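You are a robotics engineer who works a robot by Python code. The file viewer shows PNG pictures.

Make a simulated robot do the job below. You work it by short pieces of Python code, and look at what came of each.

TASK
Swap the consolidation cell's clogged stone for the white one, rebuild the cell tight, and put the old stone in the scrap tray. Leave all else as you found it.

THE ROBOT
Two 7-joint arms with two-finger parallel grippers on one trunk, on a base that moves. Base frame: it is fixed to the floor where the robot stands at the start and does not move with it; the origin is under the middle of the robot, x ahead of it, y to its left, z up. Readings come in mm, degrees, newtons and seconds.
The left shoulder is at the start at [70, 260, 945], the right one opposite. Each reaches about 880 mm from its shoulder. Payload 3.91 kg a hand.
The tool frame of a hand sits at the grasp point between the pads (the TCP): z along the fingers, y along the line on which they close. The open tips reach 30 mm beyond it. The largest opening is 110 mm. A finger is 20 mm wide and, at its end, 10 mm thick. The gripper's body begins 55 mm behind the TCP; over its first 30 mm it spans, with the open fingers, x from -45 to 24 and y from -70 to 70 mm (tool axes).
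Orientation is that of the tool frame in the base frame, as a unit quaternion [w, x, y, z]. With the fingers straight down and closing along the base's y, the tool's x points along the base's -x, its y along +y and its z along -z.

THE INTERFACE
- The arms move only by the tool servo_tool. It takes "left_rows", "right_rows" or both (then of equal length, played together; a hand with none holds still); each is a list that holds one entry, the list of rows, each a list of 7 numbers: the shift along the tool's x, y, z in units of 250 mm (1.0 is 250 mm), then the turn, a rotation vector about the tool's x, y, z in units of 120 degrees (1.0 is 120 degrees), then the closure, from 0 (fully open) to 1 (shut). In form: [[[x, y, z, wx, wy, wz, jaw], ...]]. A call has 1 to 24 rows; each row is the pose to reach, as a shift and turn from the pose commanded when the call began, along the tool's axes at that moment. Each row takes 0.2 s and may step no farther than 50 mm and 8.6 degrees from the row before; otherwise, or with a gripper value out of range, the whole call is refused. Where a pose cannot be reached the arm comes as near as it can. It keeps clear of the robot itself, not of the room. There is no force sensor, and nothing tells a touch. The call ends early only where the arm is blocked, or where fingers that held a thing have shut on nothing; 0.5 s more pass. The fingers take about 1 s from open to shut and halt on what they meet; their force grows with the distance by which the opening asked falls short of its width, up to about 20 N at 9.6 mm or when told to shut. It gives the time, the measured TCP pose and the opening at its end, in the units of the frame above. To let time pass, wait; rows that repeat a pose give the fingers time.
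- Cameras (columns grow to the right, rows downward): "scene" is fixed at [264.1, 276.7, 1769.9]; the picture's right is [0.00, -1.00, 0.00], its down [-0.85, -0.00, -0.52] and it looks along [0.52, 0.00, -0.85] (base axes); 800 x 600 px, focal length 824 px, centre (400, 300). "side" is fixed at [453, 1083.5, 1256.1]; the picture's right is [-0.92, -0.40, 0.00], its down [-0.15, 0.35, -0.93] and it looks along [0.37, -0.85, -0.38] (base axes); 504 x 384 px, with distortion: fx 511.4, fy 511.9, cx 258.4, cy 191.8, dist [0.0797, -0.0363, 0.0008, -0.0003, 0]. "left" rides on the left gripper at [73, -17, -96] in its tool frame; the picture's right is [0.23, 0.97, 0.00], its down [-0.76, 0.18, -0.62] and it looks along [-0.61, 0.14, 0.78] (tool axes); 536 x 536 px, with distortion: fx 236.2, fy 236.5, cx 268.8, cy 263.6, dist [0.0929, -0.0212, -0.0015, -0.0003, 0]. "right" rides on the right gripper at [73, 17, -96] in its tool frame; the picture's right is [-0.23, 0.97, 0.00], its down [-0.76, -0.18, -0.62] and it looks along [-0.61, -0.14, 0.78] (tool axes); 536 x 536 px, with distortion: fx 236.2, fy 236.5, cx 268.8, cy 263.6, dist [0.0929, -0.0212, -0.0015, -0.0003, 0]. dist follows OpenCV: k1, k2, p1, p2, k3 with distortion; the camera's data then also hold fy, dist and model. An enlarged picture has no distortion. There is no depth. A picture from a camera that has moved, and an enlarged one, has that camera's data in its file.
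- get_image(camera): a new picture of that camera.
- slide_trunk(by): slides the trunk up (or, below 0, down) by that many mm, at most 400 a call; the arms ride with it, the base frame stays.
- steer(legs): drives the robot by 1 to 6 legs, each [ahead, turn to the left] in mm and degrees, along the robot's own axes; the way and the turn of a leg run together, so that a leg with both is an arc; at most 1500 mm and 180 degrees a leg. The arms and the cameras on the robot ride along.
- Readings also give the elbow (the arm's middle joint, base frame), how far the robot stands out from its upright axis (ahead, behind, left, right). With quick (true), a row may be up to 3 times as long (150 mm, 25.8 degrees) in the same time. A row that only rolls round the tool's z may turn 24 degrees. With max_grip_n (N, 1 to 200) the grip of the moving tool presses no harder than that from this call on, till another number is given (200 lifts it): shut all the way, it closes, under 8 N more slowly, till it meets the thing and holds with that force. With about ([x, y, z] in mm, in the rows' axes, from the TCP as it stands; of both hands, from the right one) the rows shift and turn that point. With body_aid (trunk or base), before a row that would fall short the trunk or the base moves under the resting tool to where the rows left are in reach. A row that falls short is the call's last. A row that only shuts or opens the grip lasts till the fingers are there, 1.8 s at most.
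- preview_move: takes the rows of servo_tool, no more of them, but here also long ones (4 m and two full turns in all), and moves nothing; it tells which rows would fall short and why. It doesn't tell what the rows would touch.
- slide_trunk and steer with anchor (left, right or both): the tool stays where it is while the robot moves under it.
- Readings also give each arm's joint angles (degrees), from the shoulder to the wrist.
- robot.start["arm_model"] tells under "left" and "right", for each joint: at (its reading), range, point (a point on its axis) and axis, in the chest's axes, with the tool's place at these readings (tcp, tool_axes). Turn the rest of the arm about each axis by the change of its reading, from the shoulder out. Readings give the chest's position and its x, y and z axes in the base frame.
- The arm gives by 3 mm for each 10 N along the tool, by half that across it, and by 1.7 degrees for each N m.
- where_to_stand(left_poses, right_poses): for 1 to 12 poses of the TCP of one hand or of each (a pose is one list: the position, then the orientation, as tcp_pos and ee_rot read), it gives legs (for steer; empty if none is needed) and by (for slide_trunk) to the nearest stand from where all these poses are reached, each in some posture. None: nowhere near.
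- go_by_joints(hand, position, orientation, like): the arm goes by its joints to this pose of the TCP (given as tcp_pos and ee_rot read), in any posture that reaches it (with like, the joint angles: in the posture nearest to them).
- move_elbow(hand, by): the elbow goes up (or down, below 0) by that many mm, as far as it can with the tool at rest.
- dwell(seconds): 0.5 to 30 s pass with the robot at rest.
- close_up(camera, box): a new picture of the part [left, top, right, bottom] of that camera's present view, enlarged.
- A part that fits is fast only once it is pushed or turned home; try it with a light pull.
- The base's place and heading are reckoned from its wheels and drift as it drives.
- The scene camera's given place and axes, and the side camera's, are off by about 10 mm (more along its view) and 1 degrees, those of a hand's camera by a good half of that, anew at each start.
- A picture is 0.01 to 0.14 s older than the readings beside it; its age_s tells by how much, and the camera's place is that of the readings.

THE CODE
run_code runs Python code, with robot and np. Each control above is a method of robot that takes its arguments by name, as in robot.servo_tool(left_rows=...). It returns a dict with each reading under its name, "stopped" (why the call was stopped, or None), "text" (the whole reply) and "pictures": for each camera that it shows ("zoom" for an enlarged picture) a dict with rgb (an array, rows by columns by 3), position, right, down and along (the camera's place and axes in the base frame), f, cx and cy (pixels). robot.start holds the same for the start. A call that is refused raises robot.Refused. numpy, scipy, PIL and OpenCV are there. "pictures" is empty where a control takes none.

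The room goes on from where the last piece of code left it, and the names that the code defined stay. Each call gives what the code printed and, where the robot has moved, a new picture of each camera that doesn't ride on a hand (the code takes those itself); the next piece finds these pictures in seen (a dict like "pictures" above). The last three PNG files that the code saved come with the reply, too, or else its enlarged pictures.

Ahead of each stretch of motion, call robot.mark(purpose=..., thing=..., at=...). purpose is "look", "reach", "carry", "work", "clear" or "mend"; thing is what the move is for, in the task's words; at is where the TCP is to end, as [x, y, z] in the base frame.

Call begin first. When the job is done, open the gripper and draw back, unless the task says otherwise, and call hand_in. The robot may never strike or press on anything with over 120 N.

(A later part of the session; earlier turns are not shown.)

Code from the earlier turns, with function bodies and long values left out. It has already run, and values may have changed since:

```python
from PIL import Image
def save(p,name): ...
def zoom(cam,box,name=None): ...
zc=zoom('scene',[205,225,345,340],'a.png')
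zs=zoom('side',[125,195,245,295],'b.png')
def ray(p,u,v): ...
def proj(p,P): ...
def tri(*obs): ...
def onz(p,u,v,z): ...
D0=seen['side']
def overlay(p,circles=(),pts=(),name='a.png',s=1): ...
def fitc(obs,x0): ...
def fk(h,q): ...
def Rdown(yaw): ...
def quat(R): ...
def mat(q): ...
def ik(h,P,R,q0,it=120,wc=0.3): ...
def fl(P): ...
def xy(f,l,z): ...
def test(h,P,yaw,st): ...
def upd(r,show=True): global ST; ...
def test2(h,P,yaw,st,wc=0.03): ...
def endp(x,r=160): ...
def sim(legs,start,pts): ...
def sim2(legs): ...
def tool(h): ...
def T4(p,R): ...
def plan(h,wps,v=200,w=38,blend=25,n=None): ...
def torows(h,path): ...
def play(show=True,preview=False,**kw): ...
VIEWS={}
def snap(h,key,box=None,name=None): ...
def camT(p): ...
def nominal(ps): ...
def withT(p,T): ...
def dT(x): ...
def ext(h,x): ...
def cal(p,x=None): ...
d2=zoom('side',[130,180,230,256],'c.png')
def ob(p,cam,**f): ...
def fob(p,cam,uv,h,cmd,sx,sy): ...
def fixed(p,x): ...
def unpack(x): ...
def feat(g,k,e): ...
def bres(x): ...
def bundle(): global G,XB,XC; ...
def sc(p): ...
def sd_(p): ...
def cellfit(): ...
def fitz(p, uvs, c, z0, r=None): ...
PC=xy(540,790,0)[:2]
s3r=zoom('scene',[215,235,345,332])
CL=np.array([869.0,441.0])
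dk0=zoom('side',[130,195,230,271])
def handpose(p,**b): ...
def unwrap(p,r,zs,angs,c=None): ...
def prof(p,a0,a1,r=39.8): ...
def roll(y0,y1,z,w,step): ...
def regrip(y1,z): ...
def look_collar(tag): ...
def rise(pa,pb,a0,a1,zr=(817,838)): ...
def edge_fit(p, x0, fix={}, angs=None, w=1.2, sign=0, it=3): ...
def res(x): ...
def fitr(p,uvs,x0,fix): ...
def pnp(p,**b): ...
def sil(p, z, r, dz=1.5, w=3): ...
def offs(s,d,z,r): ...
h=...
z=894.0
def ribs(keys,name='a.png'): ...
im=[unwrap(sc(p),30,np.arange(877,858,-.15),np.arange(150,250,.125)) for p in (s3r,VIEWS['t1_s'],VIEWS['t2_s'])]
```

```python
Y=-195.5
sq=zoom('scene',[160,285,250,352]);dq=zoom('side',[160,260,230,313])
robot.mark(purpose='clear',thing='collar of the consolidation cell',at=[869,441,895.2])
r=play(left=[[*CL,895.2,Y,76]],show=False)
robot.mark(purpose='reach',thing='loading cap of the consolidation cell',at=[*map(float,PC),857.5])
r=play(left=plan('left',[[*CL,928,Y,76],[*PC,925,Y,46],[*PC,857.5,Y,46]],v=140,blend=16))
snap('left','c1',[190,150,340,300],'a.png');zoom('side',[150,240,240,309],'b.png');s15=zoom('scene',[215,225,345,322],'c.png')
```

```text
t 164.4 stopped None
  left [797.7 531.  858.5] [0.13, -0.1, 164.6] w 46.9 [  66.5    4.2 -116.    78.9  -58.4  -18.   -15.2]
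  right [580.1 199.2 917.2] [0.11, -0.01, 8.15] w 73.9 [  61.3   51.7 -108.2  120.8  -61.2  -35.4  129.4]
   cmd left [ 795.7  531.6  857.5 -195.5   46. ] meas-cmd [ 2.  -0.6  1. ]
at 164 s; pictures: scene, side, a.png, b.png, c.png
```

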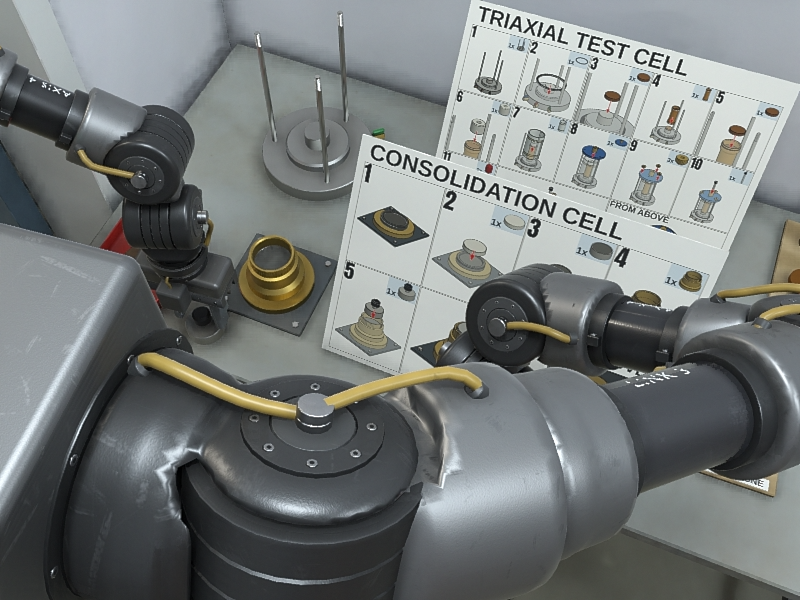

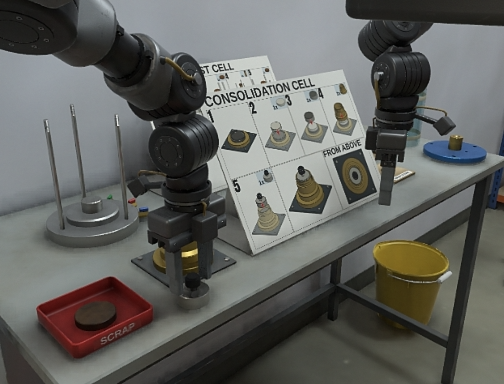

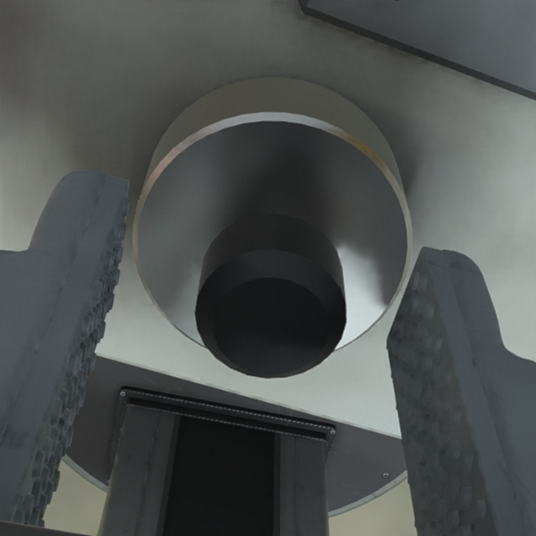

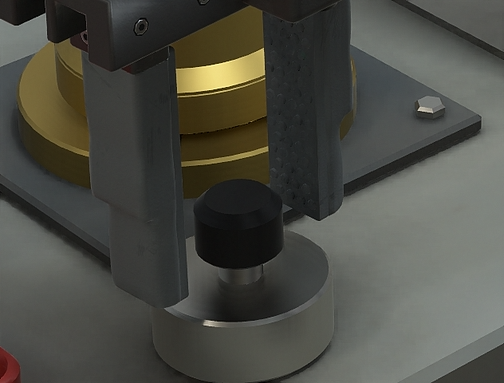

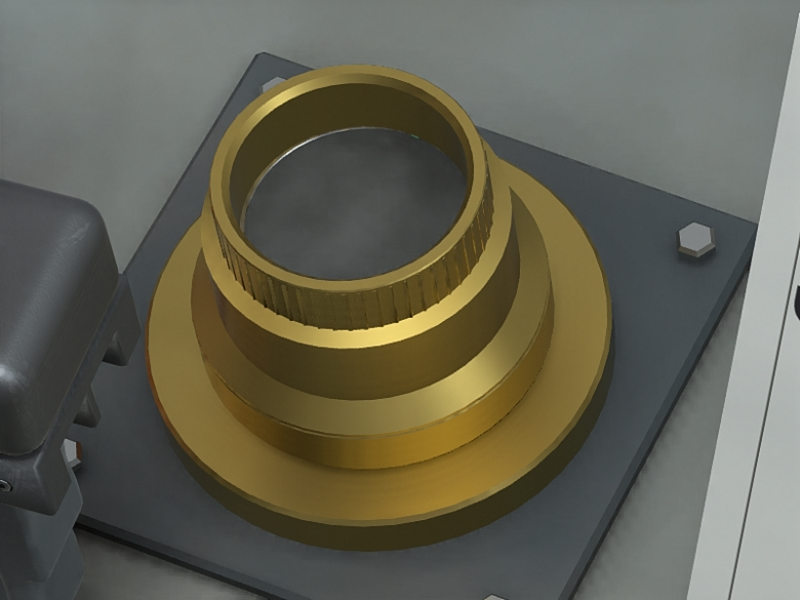

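```python
a=onz(cal(VIEWS['c1']),271,327,842.5);b=onz(cal(VIEWS['c1']),263,312,842.5);gc=PC+(a-b)[:2];print(a-b)
robot.mark(purpose='reach',thing='loading cap of the consolidation cell',at=[*map(float,gc),857.5])
r=play(left=[[*gc,857.5,Y,38],[*gc,857.5,Y,32],[*gc,857.5,Y,13]])
assert 21<r['left_gripper_width']<26
robot.mark(purpose='carry',thing='loading cap of the consolidation cell',at=[869,441,916])
r=play(left=plan('left',[[*gc,952,Y,None],[*CL,952,Y,None],[*CL,938,Y,None]],v=130,blend=14))
snap('left','c2',[165,70,355,260],'a.png');s16=zoom('scene',[215,215,345,312],'b.png');d23=zoom('side',[140,190,224,254],'c.png')
```

```text
[-2.8 -1.1  0. ]
t 165.6 stopped None
  left [793.7 528.8 858.6] [0.11, 0.02, 164.6] w 23.5 [  66.3    4.  -115.9   79.3  -58.7  -18.4  -14.6]
  right [580.1 199.  917.1] [0.11, -0.01, 8.15] w 73.9 [  61.3   51.7 -108.2  120.8  -61.2  -35.4  129.4]
   cmd left [ 792.9  530.5  857.5 -195.5   13. ] meas-cmd [ 0.8 -1.7  1.1]
t 168.1 stopped None
  left [868.5 440.2 938.3] [0.11, 0.02, 164.49] w 23.5 [  75.4   -8.  -112.8   58.5  -64.9   -2.   -21.3]
  right [580.4 199.2 917.2] [0.11, -0.01, 8.15] w 73.9 [  61.4   51.7 -108.2  120.9  -61.4  -35.4  129.6]
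   cmd left [ 869.   441.   938.  -195.5   13. ] meas-cmd [-0.5 -0.8  0.3]
at 168 s; pictures: scene, side, a.png, b.png, c.png
```

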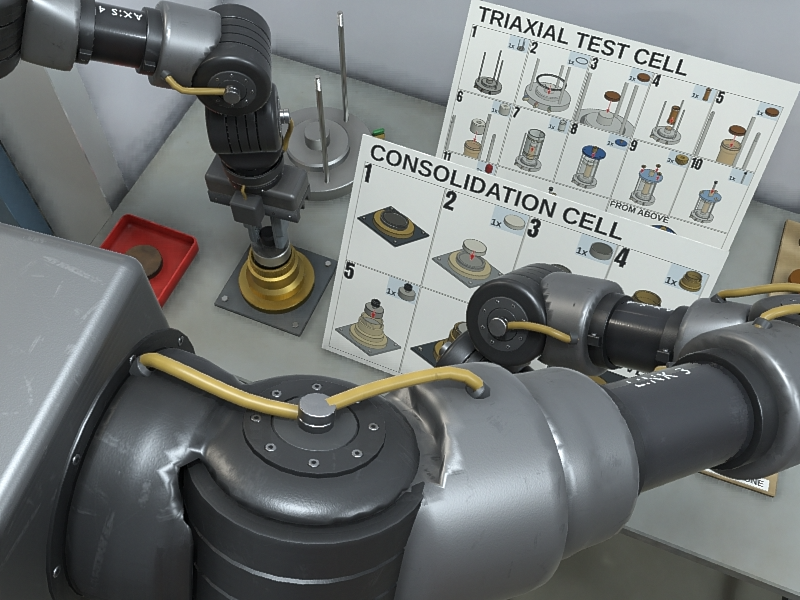

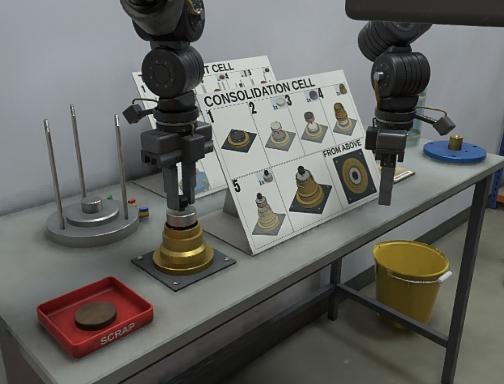

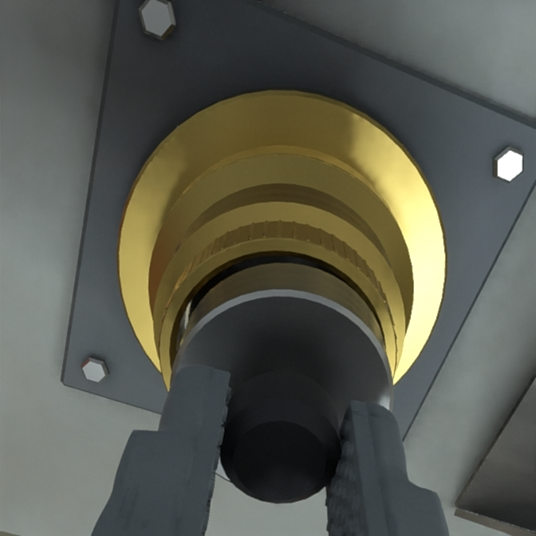

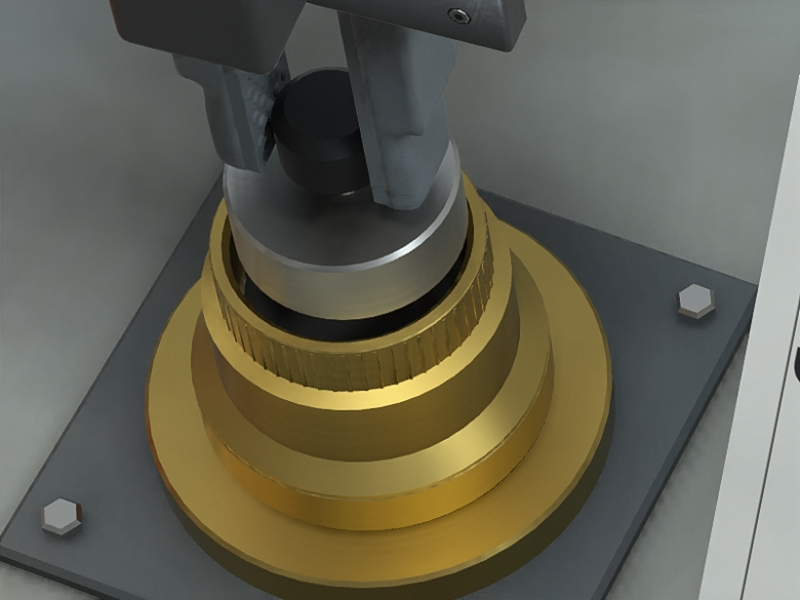

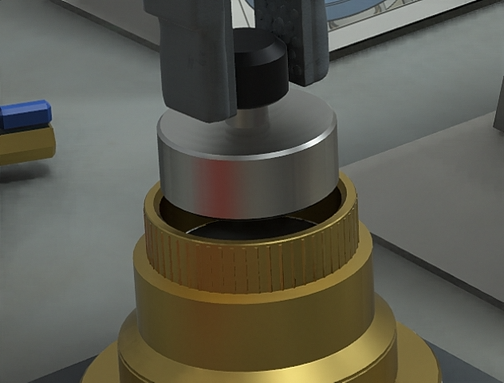

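```python
fa=fitc([(sc(s16),[(222,175),(461,172),(342,272)]),(sd_(d23),[(157,120),(338,119),(248,160)])],[869,441,898,25])
fb=fitc([(sc(s16),[(209,243),(490,238),(350,352)]),(sd_(d23),[(144,197),(358,194),(251,246)])],[869,441,875,30]);print(fa,fb)
print('bottom',fitz(sd_(d23),[(250,219)],CL,880,25))
e=fb[0][:2]-fa[0][:2];print(e)
assert np.linalg.norm(e)<1.2
g=CL+e*.7
robot.mark(purpose='carry',thing='loading cap of the consolidation cell',at=[*map(float,g),914.5])
r=play(left=plan('left',[[*g,936,Y,None],[*g,914.5,Y,None]],v=28,blend=1))
snap('left','c3',[165,70,355,260],'a.png');s17=zoom('scene',[205,225,345,340],'b.png');d24=zoom('side',[130,180,230,256])
Image.fromarray(np.hstack([d2['rgb'],d24['rgb']])).save('c.png')
```

```text
(array([869.4, 439.9, 898.3,  25.2]), np.float64(0.35)) (array([869.2, 440.8, 875.1,  30.1]), np.float64(0.69))
bottom (array([880.7]), array([-0.]))
[-0.2  0.9]
t 169.4 stopped None
  left [868.5 440.7 916.8] [0.0, 0.0, 164.49] w 23.5 [  73.    -9.2 -114.4   54.2  -62.9   -1.5  -23.6]
  right [580.8 196.9 917.1] [0.11, -0.01, 8.14] w 73.9 [  61.4   51.7 -108.2  120.9  -61.4  -35.4  129.6]
   cmd left [ 868.9  441.6  914.5 -195.5   13. ] meas-cmd [-0.4 -0.9  2.3]
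at 169 s; pictures: scene, side, a.png, b.png, c.png
```

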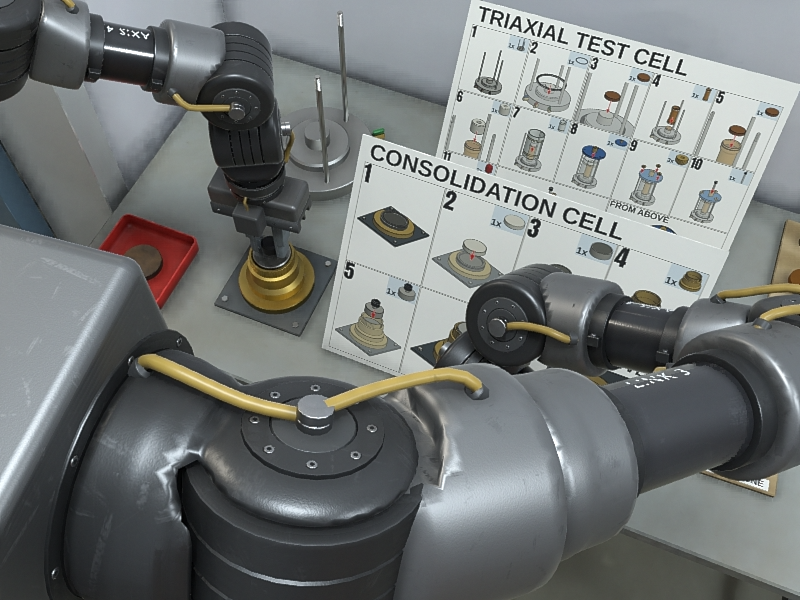

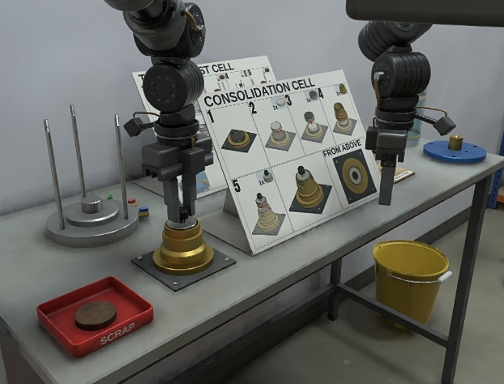

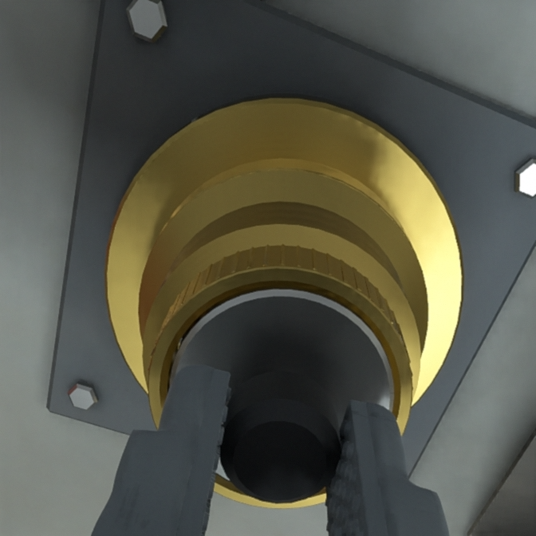

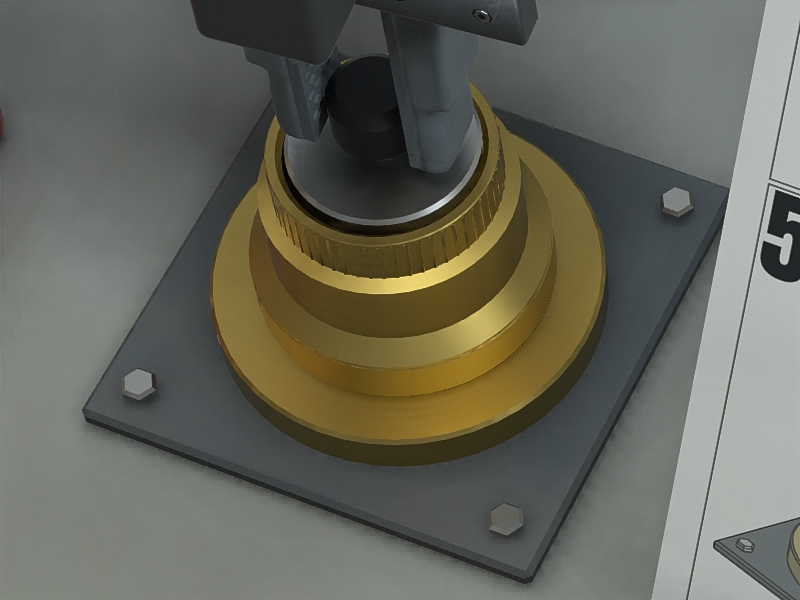

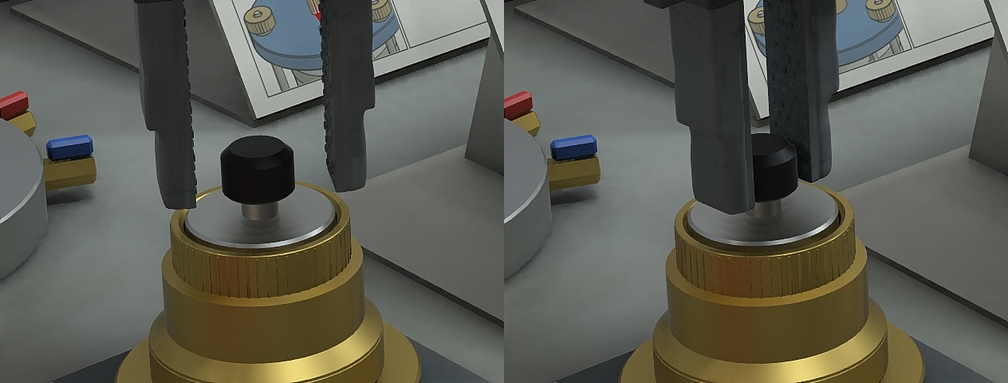

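```python
E=xy(470,850,0)[:2]
robot.mark(purpose='clear',thing='consolidation cell',at=[*map(float,E),1010])
r=play(left=[[*g,914.5,Y,50]],show=False)
pl=plan('left',[[*g,975,Y,80],[*E,1010,Y,110]],v=180,blend=25)
r=play(left=pl,right=plan('right',[[None,None,None,None,110]],n=len(pl)))
f1=zoom('scene',[205,225,345,340]);f2=zoom('side',[125,195,245,295])
Image.fromarray(np.hstack([zc['rgb'][:,100:700],f1['rgb'][:,100:700]])).save('a.png')
Image.fromarray(np.hstack([zs['rgb'],f2['rgb']])).save('b.png')
f3=robot.get_image(camera='side')['pictures']['side']
Image.fromarray(np.hstack([D0['rgb'],f3['rgb']])).save('c.png')
```

```text
t 172.6 stopped None
  left [ 752.6  612.6 1011.1] [0.44, 0.17, 164.6] w 107.7 [  85.5   15.2 -116.4  121.6  -67.8  -18.1   13.7]
  right [580.8 196.7 917.1] [0.23, -0.02, 8.15] w 107.9 [  61.4   51.8 -108.1  120.9  -61.3  -35.2  129.3]
   cmd left [ 753.1  613.4 1010.  -195.5  110. ] meas-cmd [-0.5 -0.8  1.1]
   cmd right [580.6 197.7 915.    8.  110. ] meas-cmd [ 0.2 -1.   2.1]
at 173 s; pictures: scene, side, a.png, b.png, c.png
```

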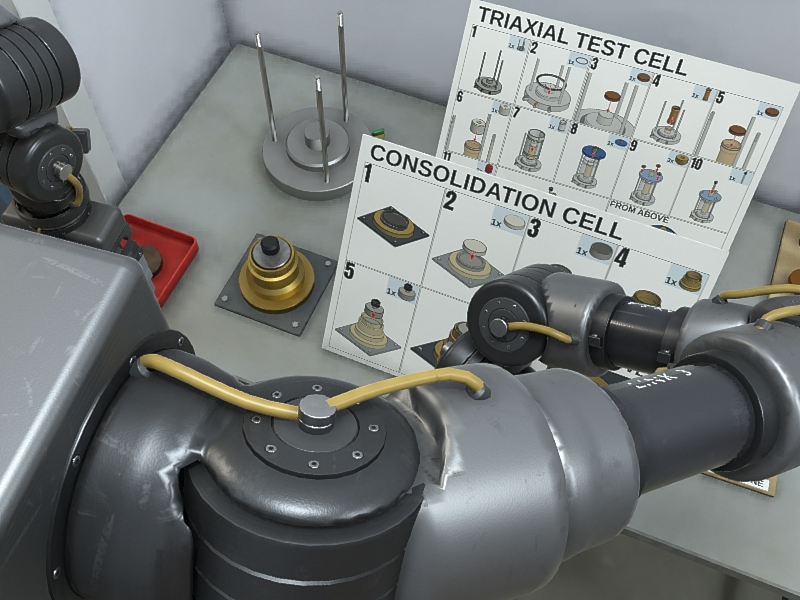

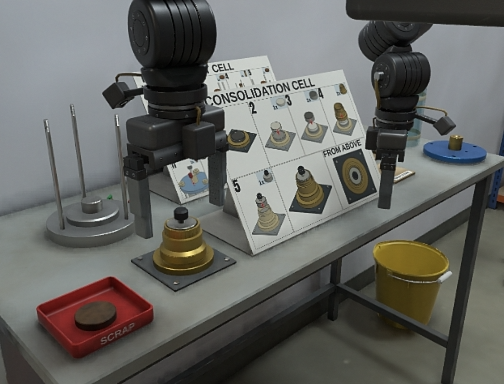

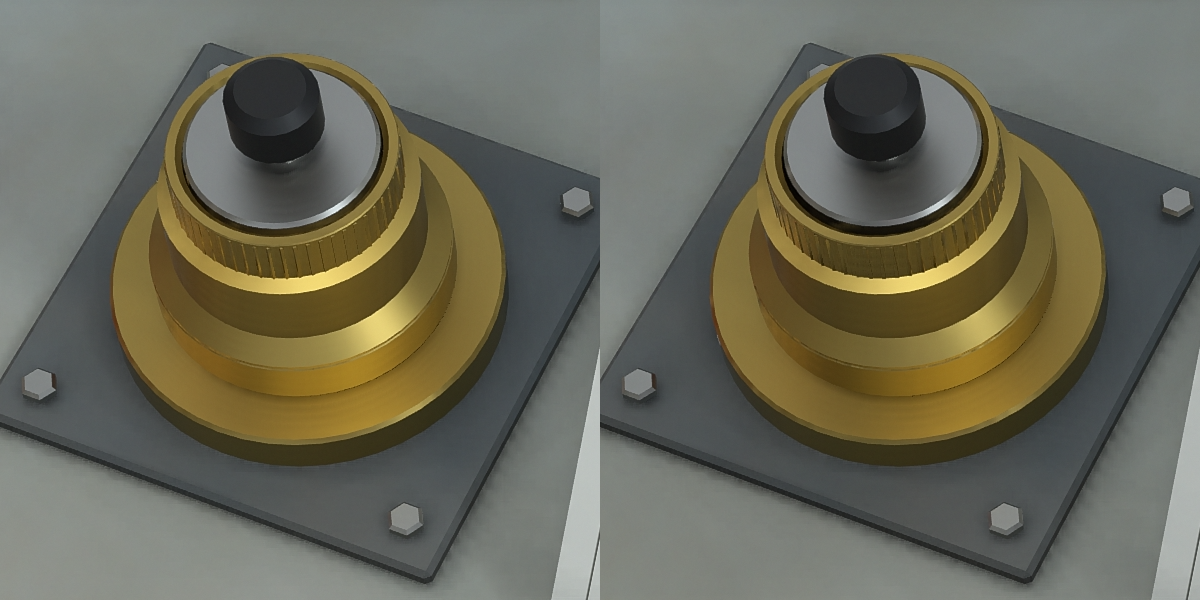

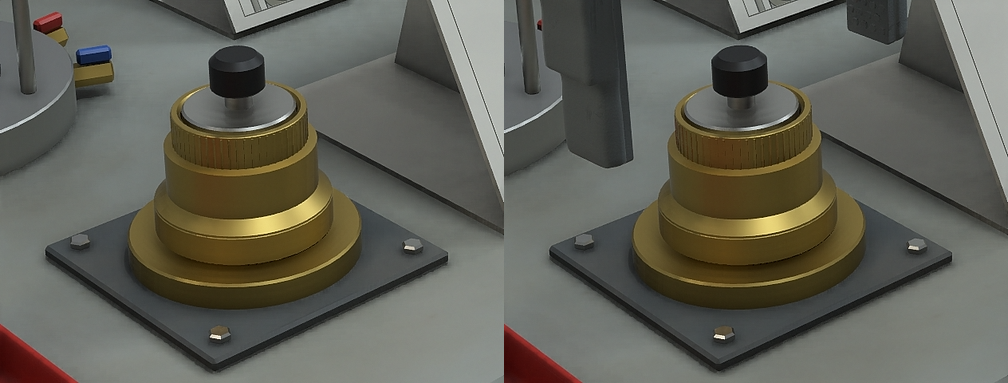

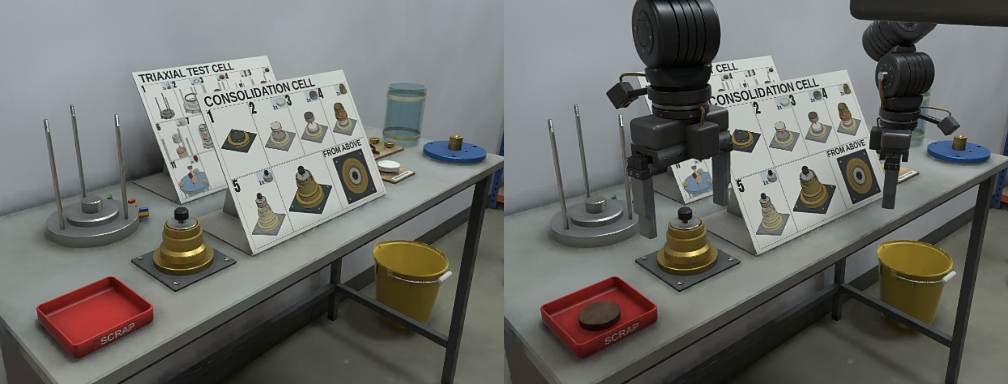

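Request:
hand_in()

```text
Handed in.
```

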